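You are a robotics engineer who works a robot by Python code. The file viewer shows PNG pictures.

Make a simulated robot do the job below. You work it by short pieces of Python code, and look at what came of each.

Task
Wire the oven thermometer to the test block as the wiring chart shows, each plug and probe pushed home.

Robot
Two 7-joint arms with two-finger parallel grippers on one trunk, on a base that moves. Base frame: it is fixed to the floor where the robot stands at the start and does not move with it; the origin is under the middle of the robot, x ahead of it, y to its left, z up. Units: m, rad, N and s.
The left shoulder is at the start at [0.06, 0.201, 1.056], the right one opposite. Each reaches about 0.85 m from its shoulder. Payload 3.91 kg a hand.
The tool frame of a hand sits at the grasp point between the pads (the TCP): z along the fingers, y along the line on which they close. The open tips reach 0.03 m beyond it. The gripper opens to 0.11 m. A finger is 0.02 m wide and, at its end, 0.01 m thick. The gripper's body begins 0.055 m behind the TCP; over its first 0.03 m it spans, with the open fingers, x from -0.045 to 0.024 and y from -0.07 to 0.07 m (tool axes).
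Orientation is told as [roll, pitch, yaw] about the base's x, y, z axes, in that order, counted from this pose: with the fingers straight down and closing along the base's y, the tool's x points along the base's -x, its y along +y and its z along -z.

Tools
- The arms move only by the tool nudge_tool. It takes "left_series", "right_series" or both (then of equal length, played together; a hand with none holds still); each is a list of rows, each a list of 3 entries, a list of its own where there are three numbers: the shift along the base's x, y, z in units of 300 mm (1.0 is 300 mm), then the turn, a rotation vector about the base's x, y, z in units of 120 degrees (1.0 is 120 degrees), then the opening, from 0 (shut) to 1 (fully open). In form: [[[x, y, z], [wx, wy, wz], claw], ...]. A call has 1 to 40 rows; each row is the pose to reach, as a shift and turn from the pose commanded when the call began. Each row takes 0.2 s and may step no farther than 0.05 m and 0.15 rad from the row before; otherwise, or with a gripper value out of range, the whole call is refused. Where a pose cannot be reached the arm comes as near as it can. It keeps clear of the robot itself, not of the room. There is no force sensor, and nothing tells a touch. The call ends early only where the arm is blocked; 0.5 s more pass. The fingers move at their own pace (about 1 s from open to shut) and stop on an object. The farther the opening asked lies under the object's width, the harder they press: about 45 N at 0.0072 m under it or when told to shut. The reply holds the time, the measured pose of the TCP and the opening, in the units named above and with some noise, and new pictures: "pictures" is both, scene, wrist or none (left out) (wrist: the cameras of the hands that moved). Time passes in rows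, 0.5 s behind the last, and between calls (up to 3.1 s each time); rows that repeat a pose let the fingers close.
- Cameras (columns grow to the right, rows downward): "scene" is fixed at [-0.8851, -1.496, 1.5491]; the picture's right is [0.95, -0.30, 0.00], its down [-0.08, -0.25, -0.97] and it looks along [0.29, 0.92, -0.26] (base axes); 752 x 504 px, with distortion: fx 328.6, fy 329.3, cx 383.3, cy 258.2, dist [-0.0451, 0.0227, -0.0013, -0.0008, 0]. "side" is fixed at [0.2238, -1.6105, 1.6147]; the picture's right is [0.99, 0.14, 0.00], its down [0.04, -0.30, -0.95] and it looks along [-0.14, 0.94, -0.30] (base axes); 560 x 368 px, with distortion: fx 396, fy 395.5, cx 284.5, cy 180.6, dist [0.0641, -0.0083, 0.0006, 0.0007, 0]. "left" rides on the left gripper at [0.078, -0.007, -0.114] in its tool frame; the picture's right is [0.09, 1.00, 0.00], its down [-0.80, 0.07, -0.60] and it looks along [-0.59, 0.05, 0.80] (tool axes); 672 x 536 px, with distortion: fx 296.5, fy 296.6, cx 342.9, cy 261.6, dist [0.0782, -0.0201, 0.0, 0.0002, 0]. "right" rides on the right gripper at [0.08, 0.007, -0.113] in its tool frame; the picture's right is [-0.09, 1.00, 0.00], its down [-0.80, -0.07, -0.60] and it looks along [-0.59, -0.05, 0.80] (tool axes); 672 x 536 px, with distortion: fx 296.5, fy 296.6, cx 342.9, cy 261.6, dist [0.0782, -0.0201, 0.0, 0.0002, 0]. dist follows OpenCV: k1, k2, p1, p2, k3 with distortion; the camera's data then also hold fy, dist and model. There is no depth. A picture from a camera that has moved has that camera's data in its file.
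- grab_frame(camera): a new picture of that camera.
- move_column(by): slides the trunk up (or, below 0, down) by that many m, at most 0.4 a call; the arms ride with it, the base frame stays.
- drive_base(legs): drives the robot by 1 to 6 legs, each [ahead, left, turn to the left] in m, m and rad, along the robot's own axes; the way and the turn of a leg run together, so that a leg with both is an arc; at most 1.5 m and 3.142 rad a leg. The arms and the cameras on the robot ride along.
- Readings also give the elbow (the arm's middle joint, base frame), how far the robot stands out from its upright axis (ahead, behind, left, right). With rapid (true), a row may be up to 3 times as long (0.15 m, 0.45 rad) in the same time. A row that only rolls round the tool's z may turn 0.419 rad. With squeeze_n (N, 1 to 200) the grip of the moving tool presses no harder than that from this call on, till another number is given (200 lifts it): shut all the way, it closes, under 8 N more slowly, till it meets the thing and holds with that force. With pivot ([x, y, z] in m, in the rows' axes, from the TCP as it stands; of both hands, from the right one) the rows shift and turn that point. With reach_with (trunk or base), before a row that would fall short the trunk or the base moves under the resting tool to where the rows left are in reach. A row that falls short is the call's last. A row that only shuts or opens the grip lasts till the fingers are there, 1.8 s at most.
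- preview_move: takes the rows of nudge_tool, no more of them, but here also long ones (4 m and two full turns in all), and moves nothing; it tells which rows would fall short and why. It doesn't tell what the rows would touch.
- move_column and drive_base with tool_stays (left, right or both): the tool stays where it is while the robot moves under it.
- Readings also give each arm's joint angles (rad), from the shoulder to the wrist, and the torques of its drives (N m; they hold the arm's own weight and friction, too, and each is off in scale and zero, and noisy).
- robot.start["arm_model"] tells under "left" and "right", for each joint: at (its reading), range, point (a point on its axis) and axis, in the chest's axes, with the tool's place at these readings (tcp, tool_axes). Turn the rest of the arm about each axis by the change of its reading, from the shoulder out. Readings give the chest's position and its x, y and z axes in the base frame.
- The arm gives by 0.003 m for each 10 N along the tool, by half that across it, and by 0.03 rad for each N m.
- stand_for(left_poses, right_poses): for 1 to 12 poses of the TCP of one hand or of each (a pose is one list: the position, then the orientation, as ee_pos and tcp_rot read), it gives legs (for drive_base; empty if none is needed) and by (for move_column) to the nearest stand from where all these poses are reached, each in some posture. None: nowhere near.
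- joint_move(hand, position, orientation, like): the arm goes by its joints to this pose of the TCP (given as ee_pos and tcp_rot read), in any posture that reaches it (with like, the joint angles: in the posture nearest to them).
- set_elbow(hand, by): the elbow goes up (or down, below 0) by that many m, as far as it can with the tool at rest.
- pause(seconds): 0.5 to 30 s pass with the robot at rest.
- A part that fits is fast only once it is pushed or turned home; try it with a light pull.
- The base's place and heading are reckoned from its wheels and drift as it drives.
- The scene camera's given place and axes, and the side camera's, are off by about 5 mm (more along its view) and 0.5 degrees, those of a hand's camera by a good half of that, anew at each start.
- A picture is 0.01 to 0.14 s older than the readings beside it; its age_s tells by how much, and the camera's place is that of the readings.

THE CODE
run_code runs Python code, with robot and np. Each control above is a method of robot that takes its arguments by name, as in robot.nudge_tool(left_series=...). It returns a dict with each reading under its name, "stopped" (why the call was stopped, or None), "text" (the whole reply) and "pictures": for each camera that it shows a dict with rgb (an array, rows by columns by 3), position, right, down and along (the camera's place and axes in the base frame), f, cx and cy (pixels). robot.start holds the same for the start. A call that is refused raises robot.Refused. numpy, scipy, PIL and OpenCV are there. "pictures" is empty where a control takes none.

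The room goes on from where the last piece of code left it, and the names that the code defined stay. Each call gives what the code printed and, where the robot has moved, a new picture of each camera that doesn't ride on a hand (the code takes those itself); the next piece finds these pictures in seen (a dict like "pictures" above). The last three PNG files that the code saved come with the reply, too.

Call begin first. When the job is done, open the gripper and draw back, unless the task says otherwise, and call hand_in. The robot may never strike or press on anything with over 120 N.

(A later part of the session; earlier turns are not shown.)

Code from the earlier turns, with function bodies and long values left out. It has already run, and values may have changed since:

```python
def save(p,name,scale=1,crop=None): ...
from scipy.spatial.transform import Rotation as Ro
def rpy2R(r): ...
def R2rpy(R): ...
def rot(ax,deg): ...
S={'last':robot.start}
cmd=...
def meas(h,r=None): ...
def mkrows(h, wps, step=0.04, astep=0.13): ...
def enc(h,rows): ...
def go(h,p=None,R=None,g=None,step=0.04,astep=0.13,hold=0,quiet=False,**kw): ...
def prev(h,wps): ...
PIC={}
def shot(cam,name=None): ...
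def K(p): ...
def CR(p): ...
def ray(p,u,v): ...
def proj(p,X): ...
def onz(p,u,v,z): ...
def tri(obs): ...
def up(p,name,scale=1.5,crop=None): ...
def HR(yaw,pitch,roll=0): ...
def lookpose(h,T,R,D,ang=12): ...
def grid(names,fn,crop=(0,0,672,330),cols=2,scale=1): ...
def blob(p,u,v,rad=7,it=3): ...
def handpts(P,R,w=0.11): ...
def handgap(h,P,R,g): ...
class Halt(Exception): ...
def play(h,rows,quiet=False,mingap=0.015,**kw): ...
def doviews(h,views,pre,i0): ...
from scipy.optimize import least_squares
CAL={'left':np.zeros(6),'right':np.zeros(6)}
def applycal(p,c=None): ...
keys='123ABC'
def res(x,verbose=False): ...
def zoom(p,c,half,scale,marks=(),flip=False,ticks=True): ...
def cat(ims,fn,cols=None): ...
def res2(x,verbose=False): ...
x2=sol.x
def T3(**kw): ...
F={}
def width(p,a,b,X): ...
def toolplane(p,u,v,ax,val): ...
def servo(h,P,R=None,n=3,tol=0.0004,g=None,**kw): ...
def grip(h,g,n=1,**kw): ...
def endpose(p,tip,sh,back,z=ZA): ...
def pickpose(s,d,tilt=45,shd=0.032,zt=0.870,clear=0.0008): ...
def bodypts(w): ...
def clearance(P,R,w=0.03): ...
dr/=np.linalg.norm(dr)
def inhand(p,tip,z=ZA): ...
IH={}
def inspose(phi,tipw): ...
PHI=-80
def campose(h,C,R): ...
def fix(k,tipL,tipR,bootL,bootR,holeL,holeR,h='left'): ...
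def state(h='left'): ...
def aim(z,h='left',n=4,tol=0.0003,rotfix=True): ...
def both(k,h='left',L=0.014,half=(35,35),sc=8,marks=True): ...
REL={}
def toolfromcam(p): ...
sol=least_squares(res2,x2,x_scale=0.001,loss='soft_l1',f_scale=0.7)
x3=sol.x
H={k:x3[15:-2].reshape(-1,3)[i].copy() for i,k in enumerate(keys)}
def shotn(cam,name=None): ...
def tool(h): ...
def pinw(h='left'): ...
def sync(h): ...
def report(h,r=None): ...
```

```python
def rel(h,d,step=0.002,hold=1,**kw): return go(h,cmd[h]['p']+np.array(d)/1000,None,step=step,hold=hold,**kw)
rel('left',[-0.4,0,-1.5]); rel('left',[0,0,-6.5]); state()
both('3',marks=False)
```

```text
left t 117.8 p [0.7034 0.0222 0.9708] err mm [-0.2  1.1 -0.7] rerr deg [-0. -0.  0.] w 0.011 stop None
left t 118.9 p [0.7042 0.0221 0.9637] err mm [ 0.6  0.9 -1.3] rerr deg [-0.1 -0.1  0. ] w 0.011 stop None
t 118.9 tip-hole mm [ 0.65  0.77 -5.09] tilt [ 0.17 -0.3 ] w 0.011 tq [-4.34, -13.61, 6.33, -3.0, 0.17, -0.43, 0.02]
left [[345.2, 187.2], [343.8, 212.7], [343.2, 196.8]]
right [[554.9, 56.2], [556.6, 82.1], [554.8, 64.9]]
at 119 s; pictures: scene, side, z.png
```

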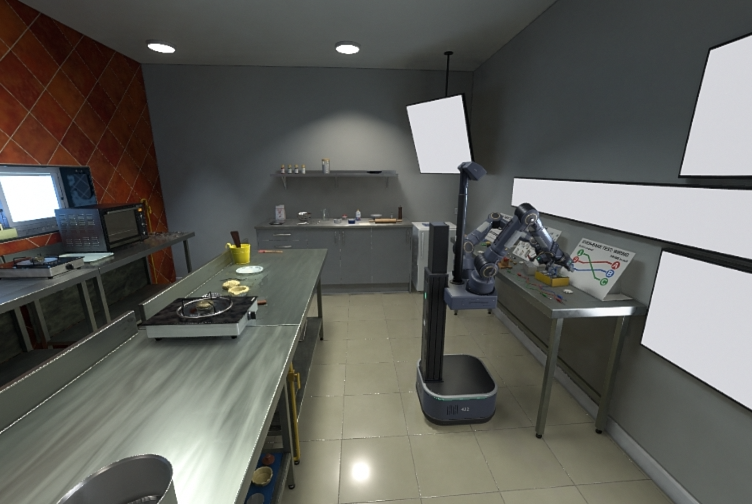

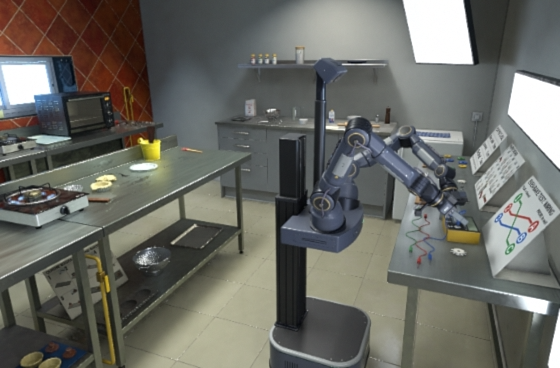

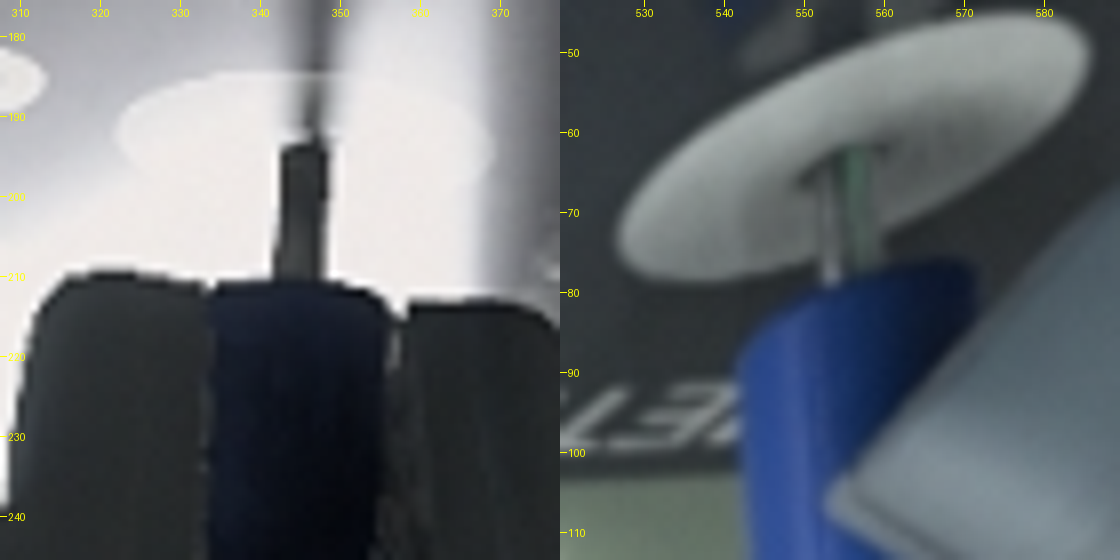

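```python
def fk(h,r=None):
    r=r or S['last']; m=robot.start['arm_model'][h]; q=np.array(r[h+'_joint angles'])-m['at']
    pts=np.array(m['point'],float); ax=np.array(m['axis'],float); ax/=np.linalg.norm(ax,axis=1)[:,None]; tcp=np.array(m['tcp'],float)
    for i in range(7):
        Q=Ro.from_rotvec(ax[i]*q[i]).as_matrix(); o=pts[i].copy()
        pts[i+1:]=(pts[i+1:]-o)@Q.T+o; ax[i+1:]=ax[i+1:]@Q.T; tcp=Q@(tcp-o)+o
    A=np.array(r['chest axes']).T; c=np.array(r['chest position'])
    return pts@A.T+c,ax@A.T,A@tcp+c
def force(h,tq0):
    pts,ax,tcp=fk(h); t,d=pinw(h); X=t-d*0.014
    J=np.cross(ax,X-pts); dt=np.array(S['last'][h+'_joint torques'])-tq0
    W=1/np.array([1,1,1,.7,.3,.3,.3])
    return -np.linalg.lstsq(J*W[:,None],dt*W,rcond=None)[0]
tq0=np.array([-5.1,-14.45,6.93,-3.98,0.22,-0.68,0.05])
print(np.round(force('left',tq0),1))
for dz in(3,3,2,2):
    rel('left',[0,0,-dz],quiet=True); t,_=pinw(); print('depth',np.round((t-IH['hole'])*1000,1),'F',np.round(force('left',tq0),1))
both('3',marks=False)
```

```text
[ 0.5 -0.1  1.9]
depth [ 0.9  0.7 -6.8] F [-0.1 -2.   2.4]
depth [ 1.6  0.5 -9.4] F [ 1.2 -3.3  3.6]
depth [  0.8   1.3 -10.5] F [ 0.4 -1.7  6.6]
depth [  1.   -0.7 -11.1] F [ 0.6 -2.3  8.3]
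left [[345.2, 187.2], [343.8, 212.7], [342.7, 206.8]]
right [[550.8, 45.7], [552.8, 71.5], [554.5, 64.8]]
at 122 s; pictures: scene, side, z.png
```

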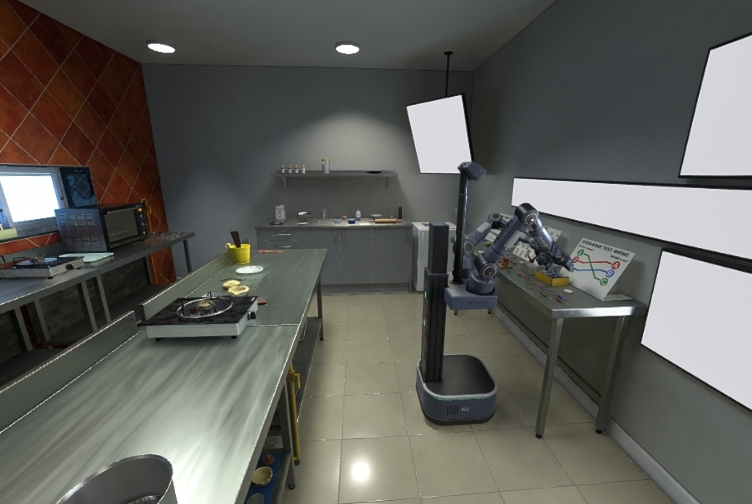

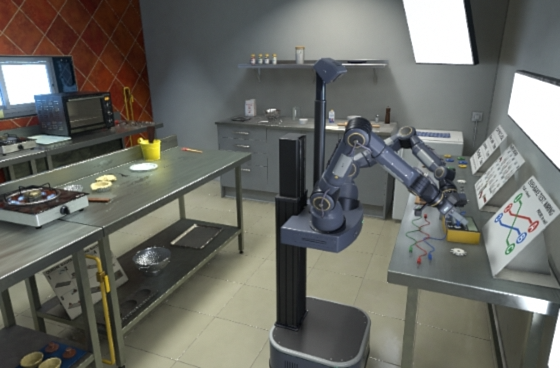

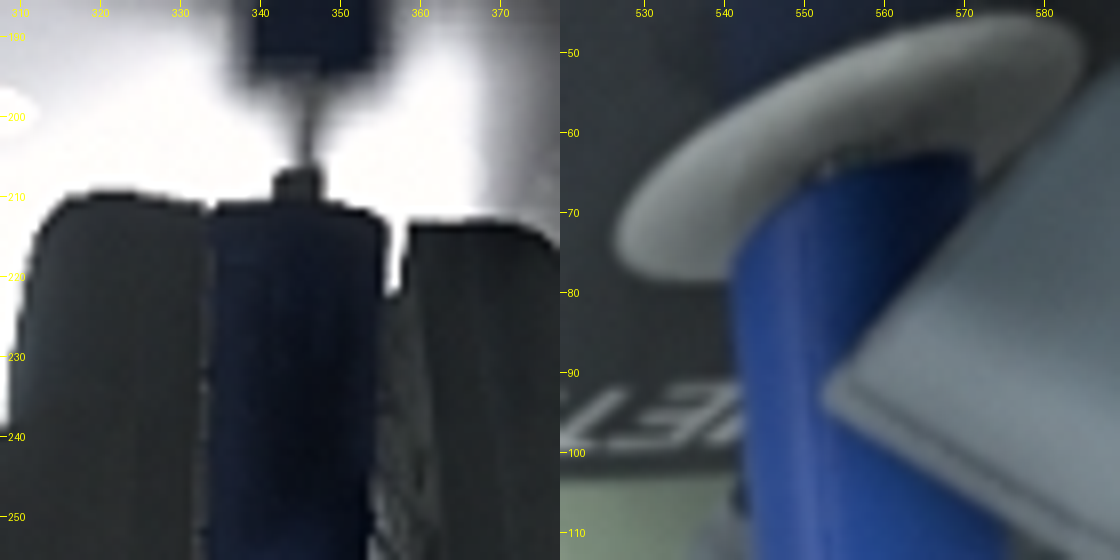

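```python
def push(h,steps,fmax=22):
    for dz in steps:
        rel(h,[0,0,-dz],quiet=True); t,_=pinw(h); f=force(h,tq0); print('depth',np.round((t-IH['hole'])*1000,1),'F',np.round(f,1))
        if f[2]>fmax: break
push('left',[2,2,2])
both('3',marks=False)
```

```text
depth [  1.1   0.4 -14.1] F [-0.9 -2.   6.5]
depth [  1.    1.  -14.3] F [ 0.9 -3.2  7.2]
depth [  0.6  -0.6 -15.2] F [-0.2 -1.2 12.4]
left [[345.2, 187.2], [343.8, 212.7], [342.9, 214.7]]
right [[550.7, 37.5], [552.8, 63.3], [554.3, 64.9]]
at 123 s; pictures: scene, side, z.png
```

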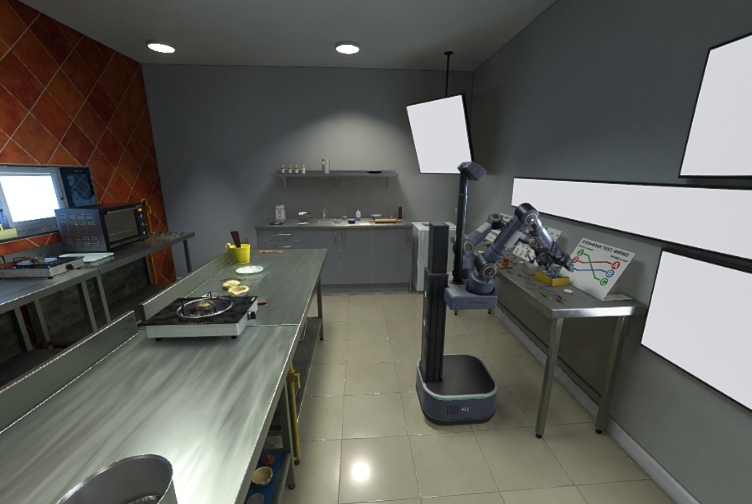

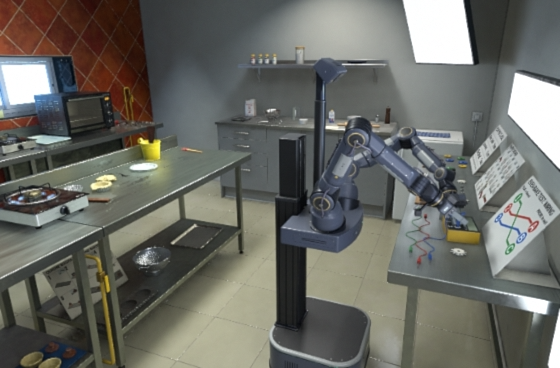

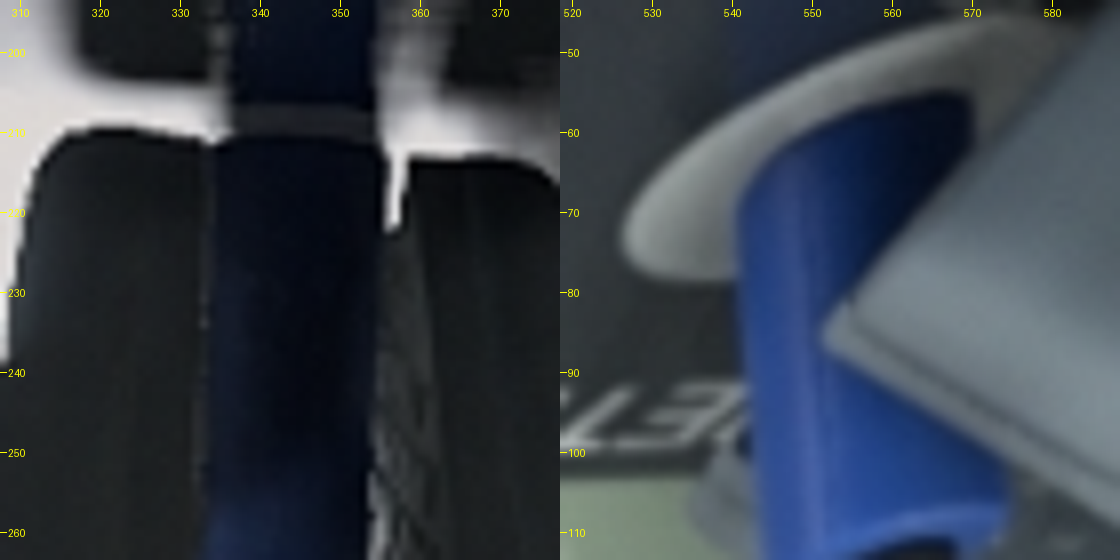

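```python
A=shotn('right')
push('left',[1.5,1.5]); B=shotn('right')
push('left',[-5,-2,-1.5,-1]); C=shotn('right')
cat([zoom(q,(555,85),(35,45),6) for q in(A,B,C)],'z.png')
```

```text
depth [  0.6  -0.5 -15.2] F [-1.6 -1.1 14.1]
depth [  1.5   1.2 -15.4] F [-0.5 -1.8 16.9]
depth [  1.4   1.1 -15.5] F [ 0.5 -2.7  7.9]
depth [  2.1   0.5 -15.7] F [ 1.5 -3.9  3.8]
depth [  1.5   1.4 -15.9] F [ 0.  -3.6  0.4]
depth [  0.8   1.2 -15.2] F [ 0.3 -4.1 -1.7]
at 127 s; pictures: scene, side, z.png
```

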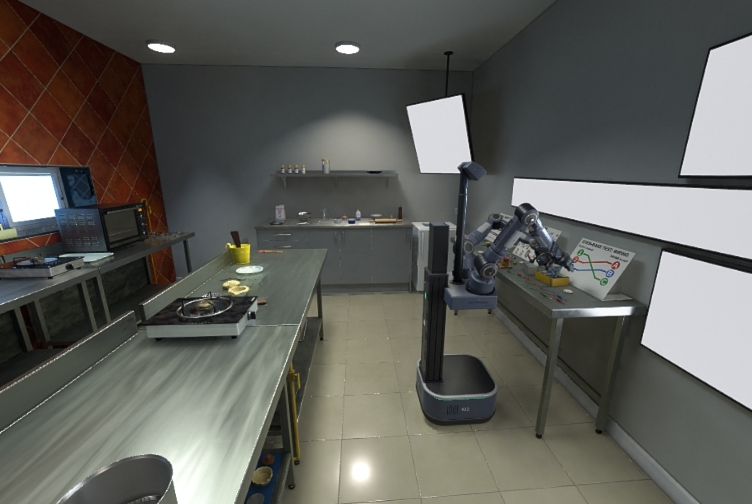

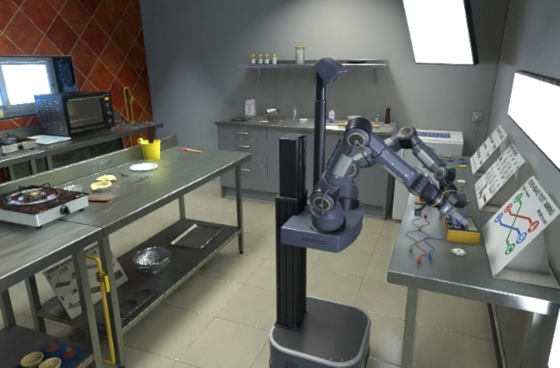

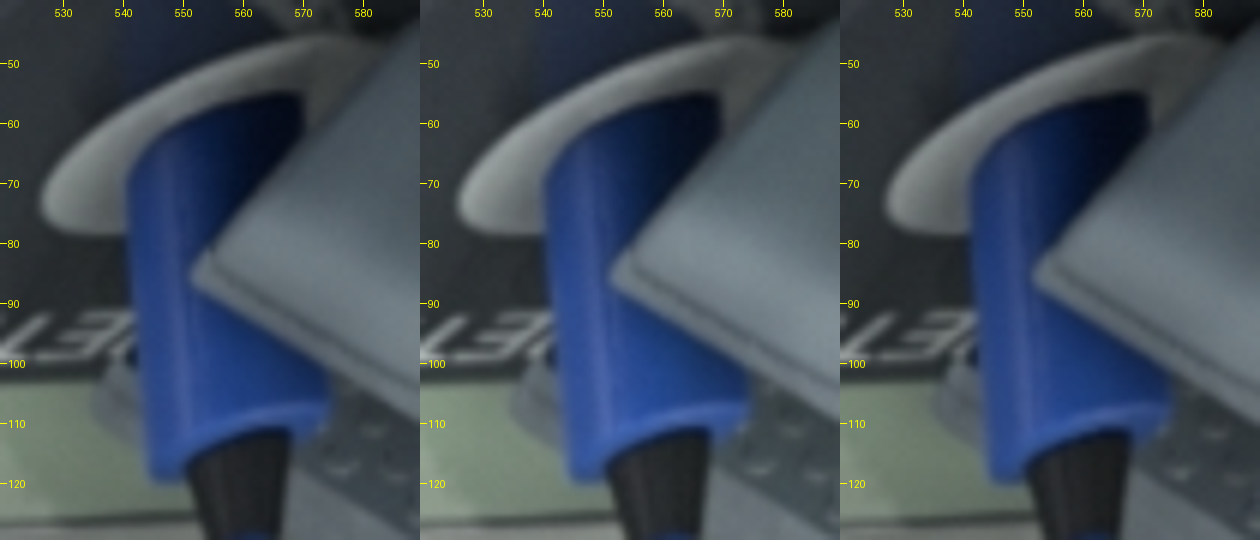

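```python
push('left',[2])
grip('left',0.15); grip('left',0.26)
R=cmd['left']['R']
go('left',cmd['left']['p']-R[:,2]*0.045,step=0.01)
a=shotn('left')
go('left',cmd['left']['p']+[-0.02,0.06,0.04],step=0.02,hold=1)
p=shotn('left'); save(p,'l.png',1.5,(0,0,672,340))
p=shotn('right'); save(p,'r.png',1.5,(0,0,672,340))
```

```text
depth [  0.5   2.2 -15.2] F [-0.4 -2.4  2.9]
left t 128.0 p [0.7054 0.023  0.9531] err mm [ 1.8  1.8 -0.4] rerr deg [-0.4  0.  -0. ] w 0.0158 stop None
left t 128.9 p [0.7054 0.0237 0.9532] err mm [ 1.8  2.6 -0.4] rerr deg [ 0.  -0.1  0.2] w 0.0288 stop None
left t 130.3 p [0.698  0.0553 0.9847] err mm [ 0.2  2.7 -0.4] rerr deg [ 0.2 -0.   0.1] w 0.0289 stop None
left t 131.5 p [0.6775 0.1148 1.0244] err mm [-0.2  2.2 -0.7] rerr deg [ 0.2 -0.  -0. ] w 0.0289 stop None
at 132 s; pictures: scene, side, l.png, r.png
```

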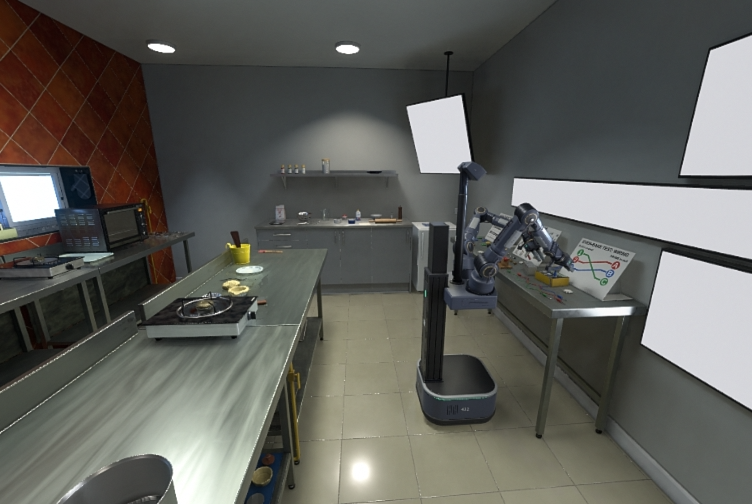

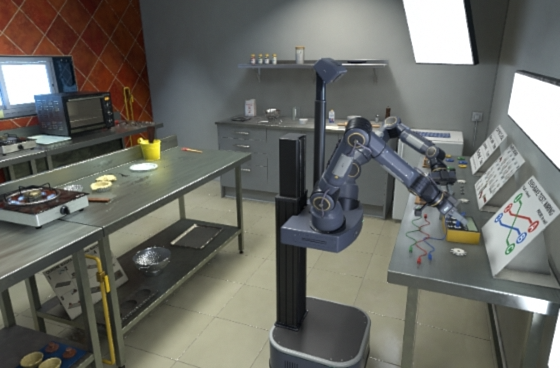

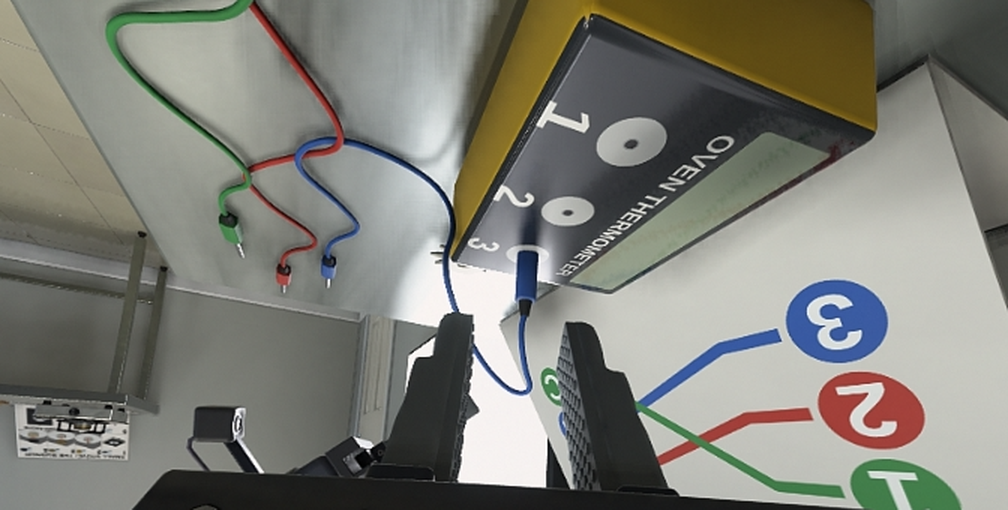

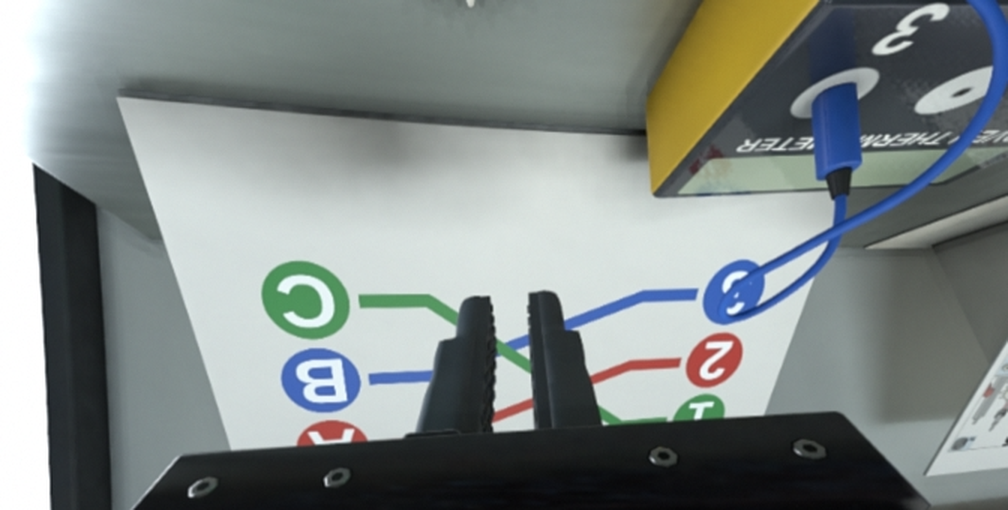

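```python
go('right',cmd['right']['p']+[-0.03,-0.04,0.03])
Pk,Rk=pickpose(F['rs'],dr,45); print(Pk)
play('left',mkrows('left',[([0.64,0.17,1.03],HR(-95,-10),0.3),([0.625,0.2,0.99],HR(-105,25),None),(Pk+[0,0,0.06],Rk,None)]))
go('left',hold=1)
p=shotn('left','h1'); 
zoom(p,(340,220),(150,110),4,[(*u,'magenta') for u in proj(p,[F['rt'],F['rs'],F['rb']])]).save('z.png')
```

```text
right t 132.4 p [ 0.6454 -0.1623  1.0466] err mm [ 1.9 -0.1 -1.9] rerr deg [ 0.1 -0.1  0.2] w 0.0112 stop None
[0.63057607 0.20299619 0.8973165 ]
left t 135.6 p [0.6311 0.2043 0.9577] err mm [0.5 1.3 0.4] rerr deg [ 0.  -0.1  0. ] w 0.0331 stop None
left t 136.0 p [0.6304 0.204  0.9565] err mm [-0.2  1.  -0.8] rerr deg [-0.1  0.1 -0.1] w 0.0331 stop None
at 136 s; pictures: scene, side, z.png
```

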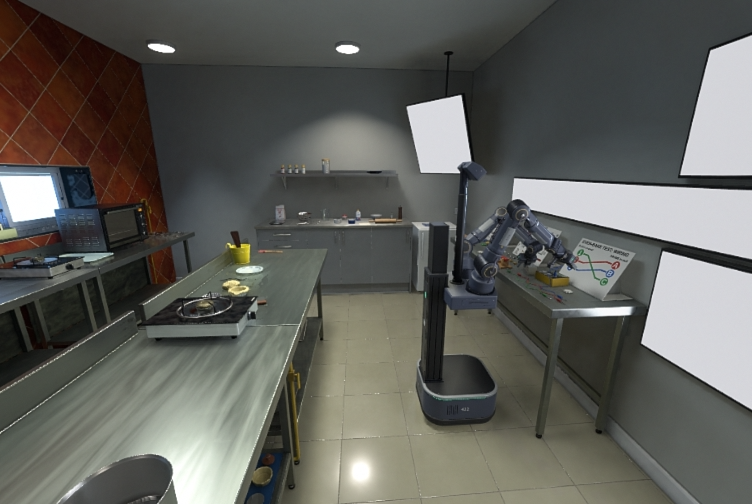

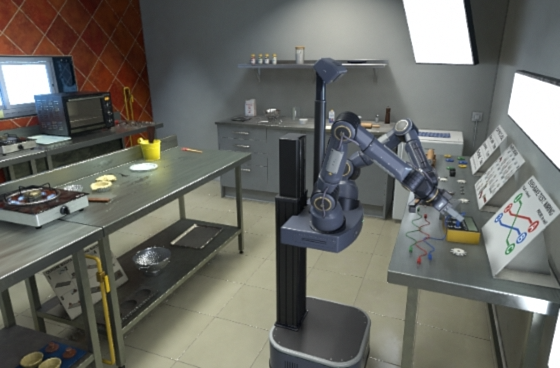

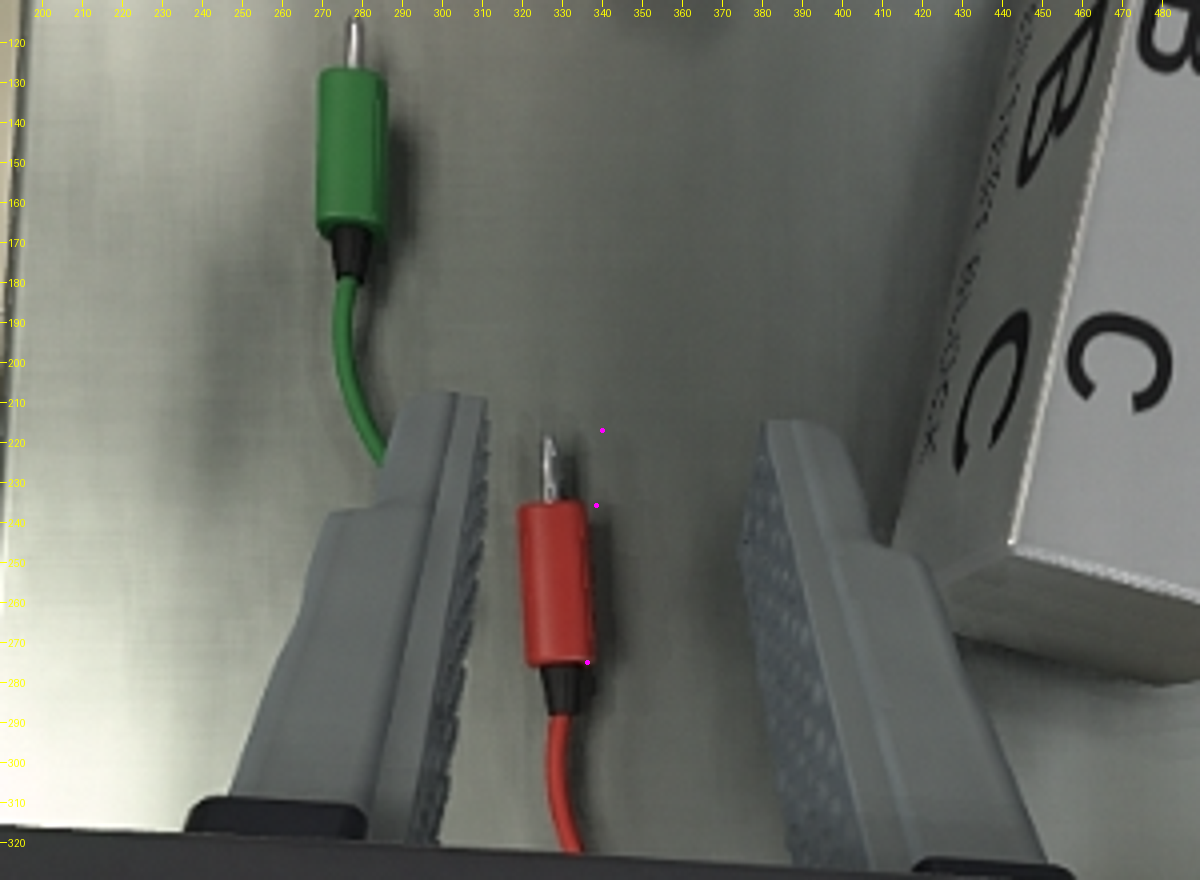

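```python
s,d=endpose(PIC['h1'],(326.3,217),(327.3,236),(329.5,274.5))
Pk,Rk=pickpose(s,d,45,shd=0.0315); print(Pk,clearance(Pk,Rk))
go('left',Pk+[0,0,0.05],Rk,0.23,step=0.01)
go('left',Pk+[0,0,0.02],Rk,step=0.01,hold=1)
p=shotn('left','h2'); 
zoom(p,(340,220),(110,90),5,[(*u,'magenta') for u in proj(p,[s,s+d*0.014,s-d*0.028])]).save('z.png')
```

```text
tip [0.6344 0.2491 0.8757] sh [0.6319 0.2352 0.8757] back [0.6271 0.2077 0.8757] yaw 79.9 len 0.0141 0.0279
[0.62642536 0.20414955 0.8973165 ] {'block': 0.038, 'therm': 0.009, 'jig': 0.208, 'jigh': 0.2, 'mast': 0.288, 'table': 0.034}
left t 137.0 p [0.6274 0.2065 0.946 ] err mm [ 0.9  2.4 -1.3] rerr deg [0.1 0.1 0.1] w 0.0252 stop None
left t 138.0 p [0.6284 0.2063 0.9172] err mm [ 1.9  2.1 -0.2] rerr deg [ 0.   0.  -0.1] w 0.0252 stop None
at 138 s; pictures: scene, side, z.png
```

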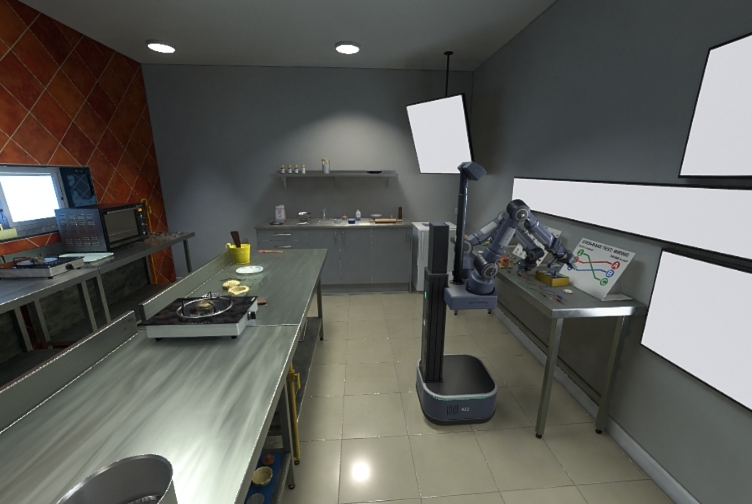

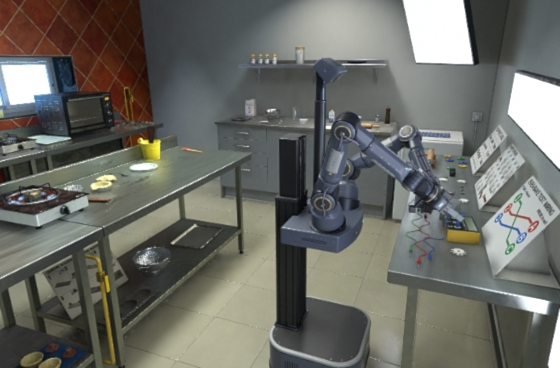

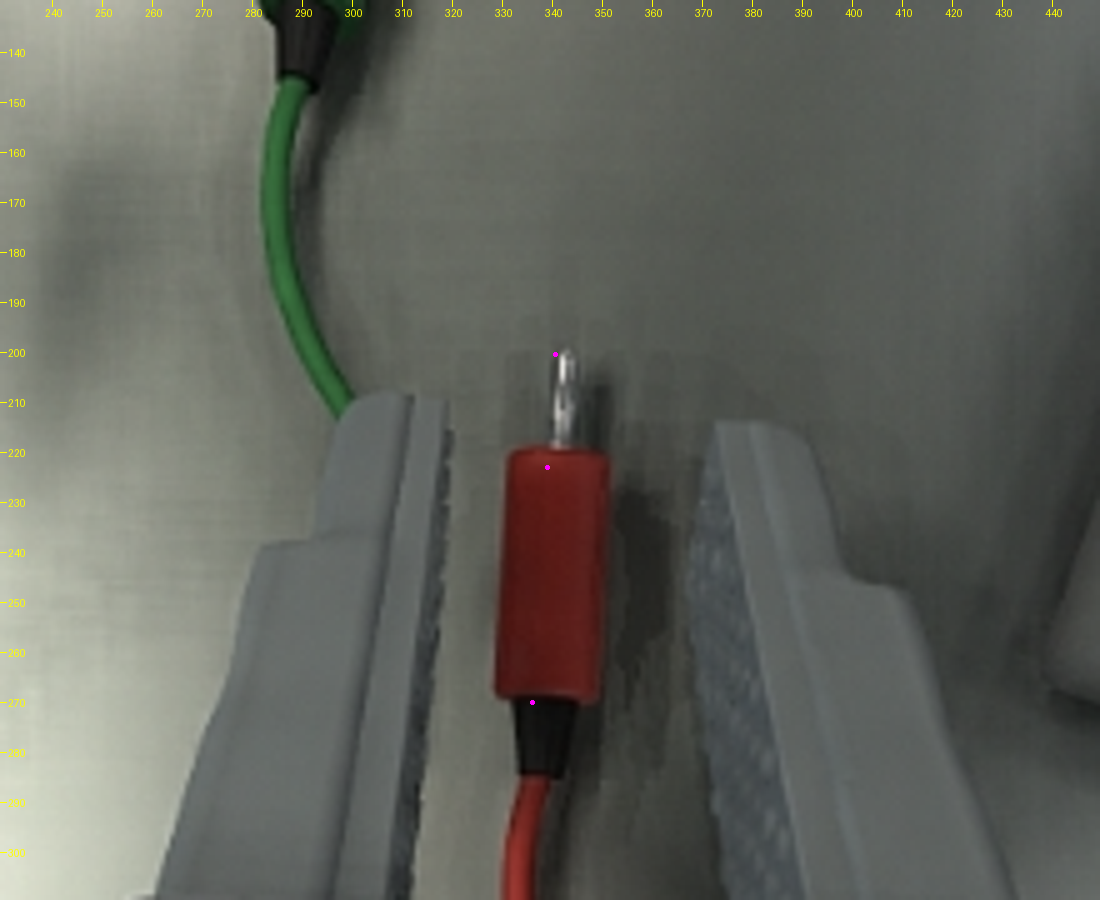

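```python
p=PIC['h2']; s,d=endpose(p,(342.8,198.5),(341.5,221),(338.6,269))
Pk,Rk=pickpose(s,d,45,shd=0.0315); P,R=p['tool']; print((Pk-P)*1000)
for uv in[(300,210),(286,185)]:
    q=onz(p,*uv,0.872)-s; print('green cable along,lat',q@d,q@np.array([-d[1],d[0],0]))
tgt=cmd['left']['p']+(Pk-P); tgt[2]=0.8977
go('left',tgt+[0,0,0.008],Rk,0.19,step=0.006)
go('left',tgt,Rk,step=0.004,hold=1)
p=shotn('left','h6'); print(S['last']['left_joint torques'])
zoom(p,(340,220),(110,90),5).save('z.png')
```

```text
tip [0.6359 0.25   0.8757] sh [0.6335 0.2363 0.8757] back [0.6286 0.208  0.8757] yaw 80.1 len 0.0139 0.0287
[ -0.24628584  -1.00858921 -19.84938294]
green cable along,lat 0.005881623261109664 0.02507341089613551
green cable along,lat 0.020697898929490727 0.03455192943891116
left t 138.8 p [0.6263 0.205  0.9053] err mm [ 0.1  1.9 -0.4] rerr deg [ 0.1  0.1 -0.1] w 0.0209 stop None
left t 139.6 p [0.6267 0.2046 0.9003] err mm [0.5 1.4 2.6] rerr deg [ 0.4  0.4 -0.2] w 0.0213 stop None
[-3.93, -12.1, 3.32, -3.47, -0.38, -0.33, 0.12]
at 140 s; pictures: scene, side, z.png
```

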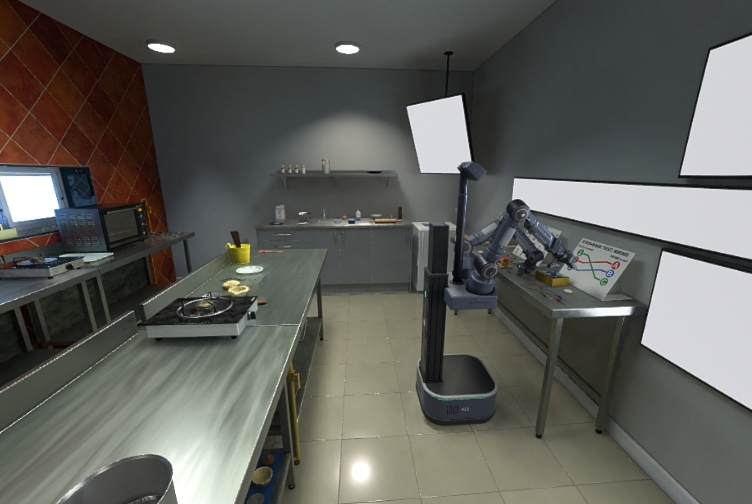

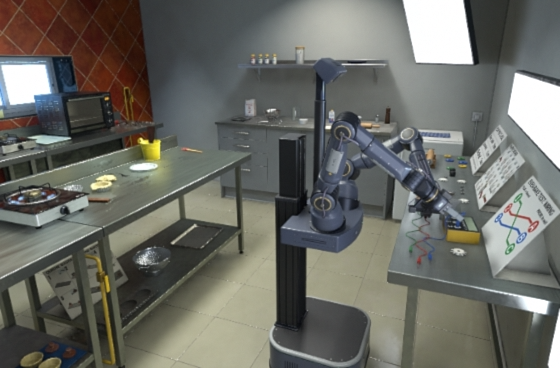

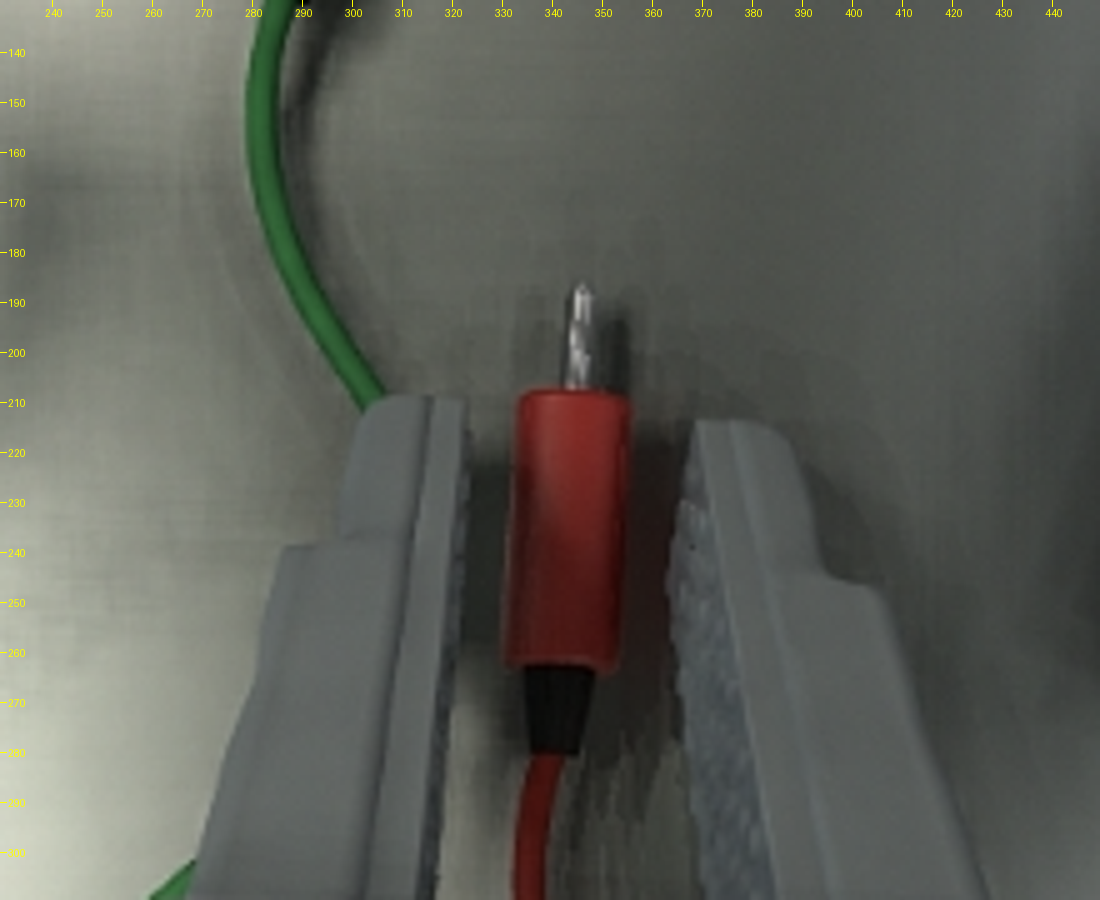

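```python
tqa=np.array(S['last']['left_joint torques'])
rel('left',[0,0,6],step=0.004); grip('left',0.15); print(S['last']['left_joint torques'])
rel('left',[0,0,-2]); tq0=np.array(S['last']['left_joint torques']); print(tq0)
for i in range(2):
    rel('left',[0,0,-2]); print(S['last']['left_joint torques'],np.round(force('left',tq0),1),S['last']['left_ee_pos'])
p=shotn('left','h6')
zoom(p,(340,220),(110,90),5).save('z.png')
```

```text
left t 140.3 p [0.628  0.2061 0.9036] err mm [ 1.8  2.9 -0.1] rerr deg [-0.2  0.1  0. ] w 0.0212 stop None
left t 140.9 p [0.6278 0.2057 0.9041] err mm [1.6 2.6 0.4] rerr deg [-0.2  0.2  0. ] w 0.0157 stop None
[-4.86, -14.24, 4.09, -3.37, -0.23, 0.74, 0.06]
left t 141.4 p [0.6272 0.2055 0.9014] err mm [ 1.1  2.4 -0.3] rerr deg [-0.1  0.2 -0.1] w 0.0157 stop None
[ -4.99 -14.09   3.93  -3.48  -0.27   0.69   0.07]
left t 141.9 p [0.6271 0.2042 0.9009] err mm [0.9 1.  1.2] rerr deg [-0.1  0.2 -0.1] w 0.0157 stop None
[-4.92, -12.93, 3.99, -3.35, -0.09, 0.31, 0.05] [0.3 0.4 2.2] [0.6247, 0.2036, 0.9003]
left t 142.5 p [0.6286 0.2048 0.8986] err mm [2.4 1.6 0.9] rerr deg [ 0.2  0.3 -0.1] w 0.0163 stop None
[-4.9, -12.04, 3.99, -3.56, -0.19, -0.73, 0.15] [-1.4  1.9  6.1] [0.6265, 0.2039, 0.9001]
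at 142 s; pictures: scene, side, z.png
```

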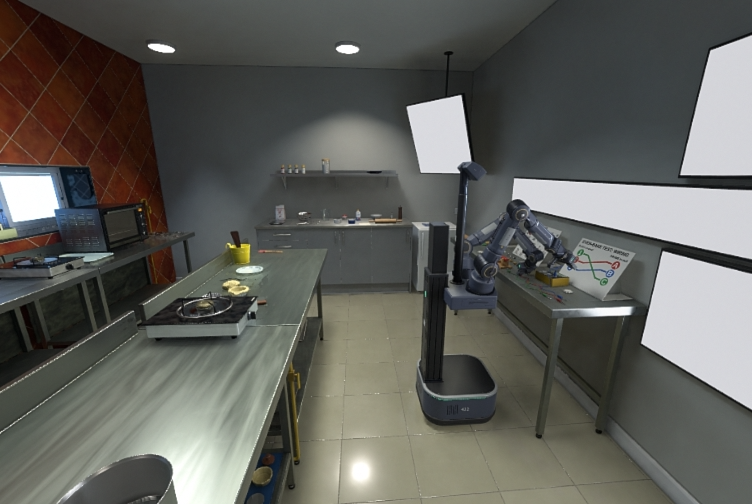

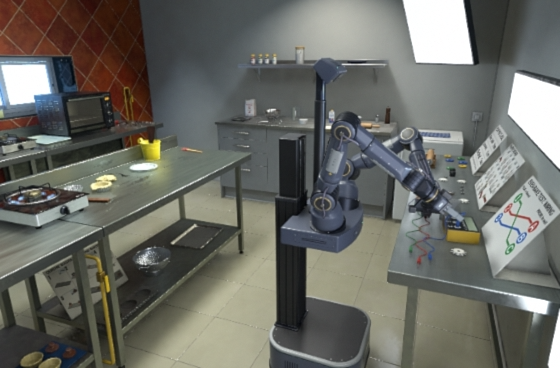

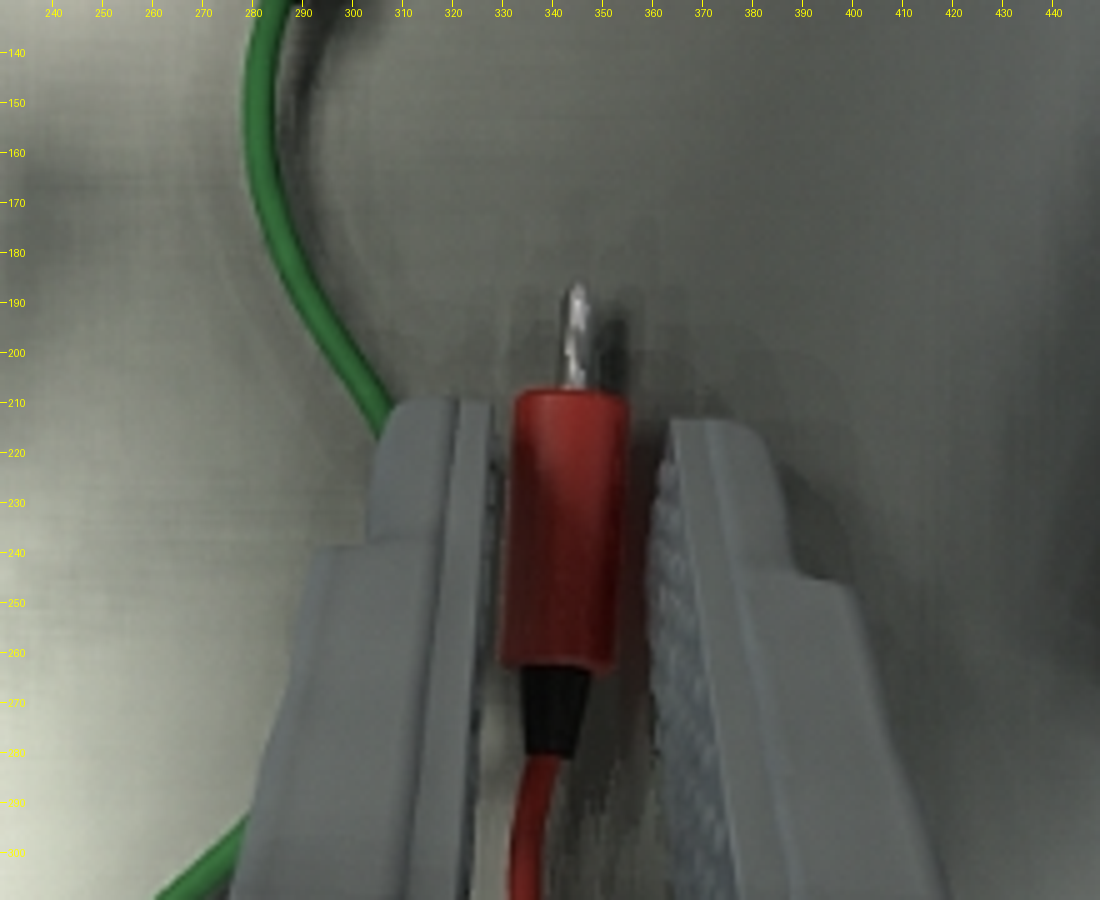

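```python
rel('left',[0,0.7,1.9])
grip('left',0.0); grip('left',0.0,2)
q=shotn('left','h7')
go('left',cmd['left']['p']+[-0.004,0,0.03],step=0.01,hold=1)
q2=shotn('left','h8')
cat([zoom(a,(335,230),(70,70),4) for a in(q,q2)],'z.png')
```

```text
left t 143.1 p [0.6268 0.2058 0.9005] err mm [0.6 2.  0.9] rerr deg [-0.   0.3  0. ] w 0.016 stop None
left t 143.8 p [0.6279 0.2063 0.9004] err mm [1.7 2.5 0.8] rerr deg [ 0.1  0.3 -0.1] w 0.0109 stop None
left t 144.3 p [0.6279 0.2063 0.9004] err mm [1.7 2.4 0.8] rerr deg [ 0.1  0.4 -0.1] w 0.0109 stop None
left t 145.5 p [0.6226 0.2057 0.9298] err mm [0.4 1.9 0.2] rerr deg [ 0.   0.3 -0.1] w 0.0109 stop None
at 145 s; pictures: scene, side, z.png
```

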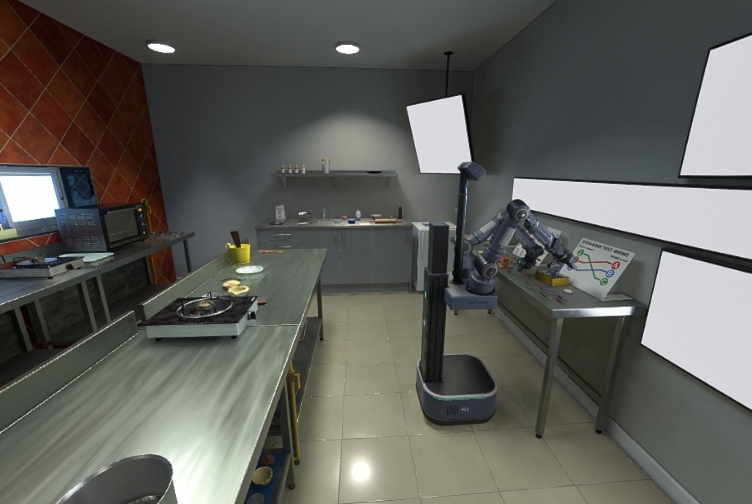

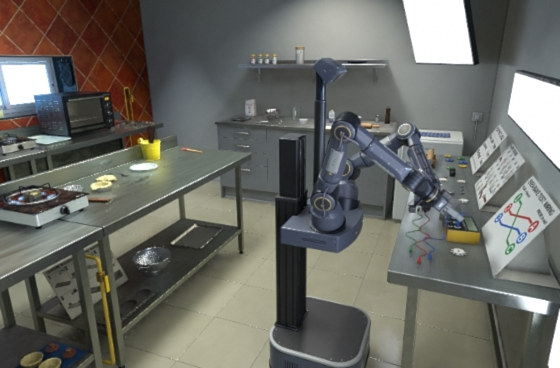

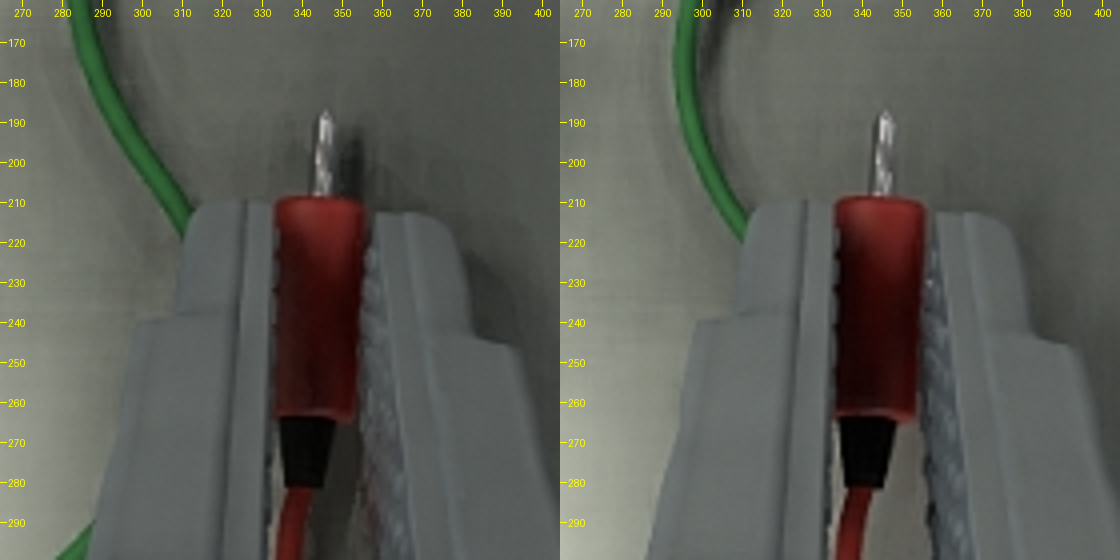

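```python
ZA=0.8772
IH={}; IH['tip'],IH['d']=inhand(PIC['h7'],(345.8,186.5),ZA); print(IH)
Pi,Ri=inspose(PHI,H['2']+[0,0,0.03]); print(Pi,clearance(Pi,Ri))
w=[([0.625,0.19,0.965],HR(-100,32),None),([0.635,0.14,0.99],HR(-95,0),None),([0.67,0.10,1.005],HR(-85,-35),None),(Pi,Ri,None)]
print([clearance(np.array(a),b) for a,b,_ in w])
play('left',mkrows('left',w,0.02,0.1))
Pi,Ri=inspose(PHI,H['2']+[0,0,0.01])
go('left',Pi,Ri,step=0.01,hold=1)
R=HR(4,-52); P=campose('right',[0.535,-0.11,1.03],R); print(P,handgap('right',P,R,0.1),clearance(P,R))
go('right',P,R,hold=2)
both('2',half=(35,60),sc=7); save(PIC['R'],'r.png',1.5,(0,0,672,340)); save(PIC['L'],'l.png',1.5,(0,0,672,340))
```

```text
{'tip': array([ 1.47673900e-02, -3.35753259e-05,  4.76651479e-02]), 'd': array([7.06634168e-01, 4.27372663e-06, 7.07579079e-01])}
[0.71181824 0.07208101 0.99952874] {'block': 0.072, 'therm': 0.095, 'jig': 0.188, 'jigh': 0.155, 'mast': 0.221, 'table': 0.133}
[{'block': 0.095, 'therm': 0.063, 'jig': 0.24, 'jigh': 0.212, 'mast': 0.276, 'table': 0.118}, {'block': 0.119, 'therm': 0.119, 'jig': 0.246, 'jigh': 0.193, 'mast': 0.249, 'table': 0.175}, {'block': 0.104, 'therm': 0.111, 'jig': 0.192, 'jigh': 0.152, 'mast': 0.217, 'table': 0.164}, {'block': 0.072, 'therm': 0.095, 'jig': 0.188, 'jigh': 0.155, 'mast': 0.221, 'table': 0.133}]
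left t 149.8 p [0.7133 0.0727 0.9985] err mm [ 1.5  0.6 -1.1] rerr deg [-0.2  0.  -0.2] w 0.0109 stop None
left t 150.6 p [0.7126 0.0743 0.9796] err mm [0.8 2.2 0.1] rerr deg [-0.2  0.1 -0.3] w 0.0108 stop None
[ 0.67344954 -0.10733576  1.02347111] 0.0982603158037881 {'block': 0.281, 'therm': 0.129, 'jig': 0.454, 'jigh': 0.439, 'mast': 0.53, 'table': 0.139}
right t 151.6 p [ 0.675  -0.1064  1.0211] err mm [ 1.5  0.9 -2.3] rerr deg [-0.1 -0.3 -0.1] w 0.0112 stop None
left [[345.8, 186.5], [344.2, 211.7], [344.8, 169.8]]
right [[602.2, 82.5], [603.7, 106.8], [598.3, 64.2]]
at 152 s; pictures: scene, side, z.png, r.png, l.png
```

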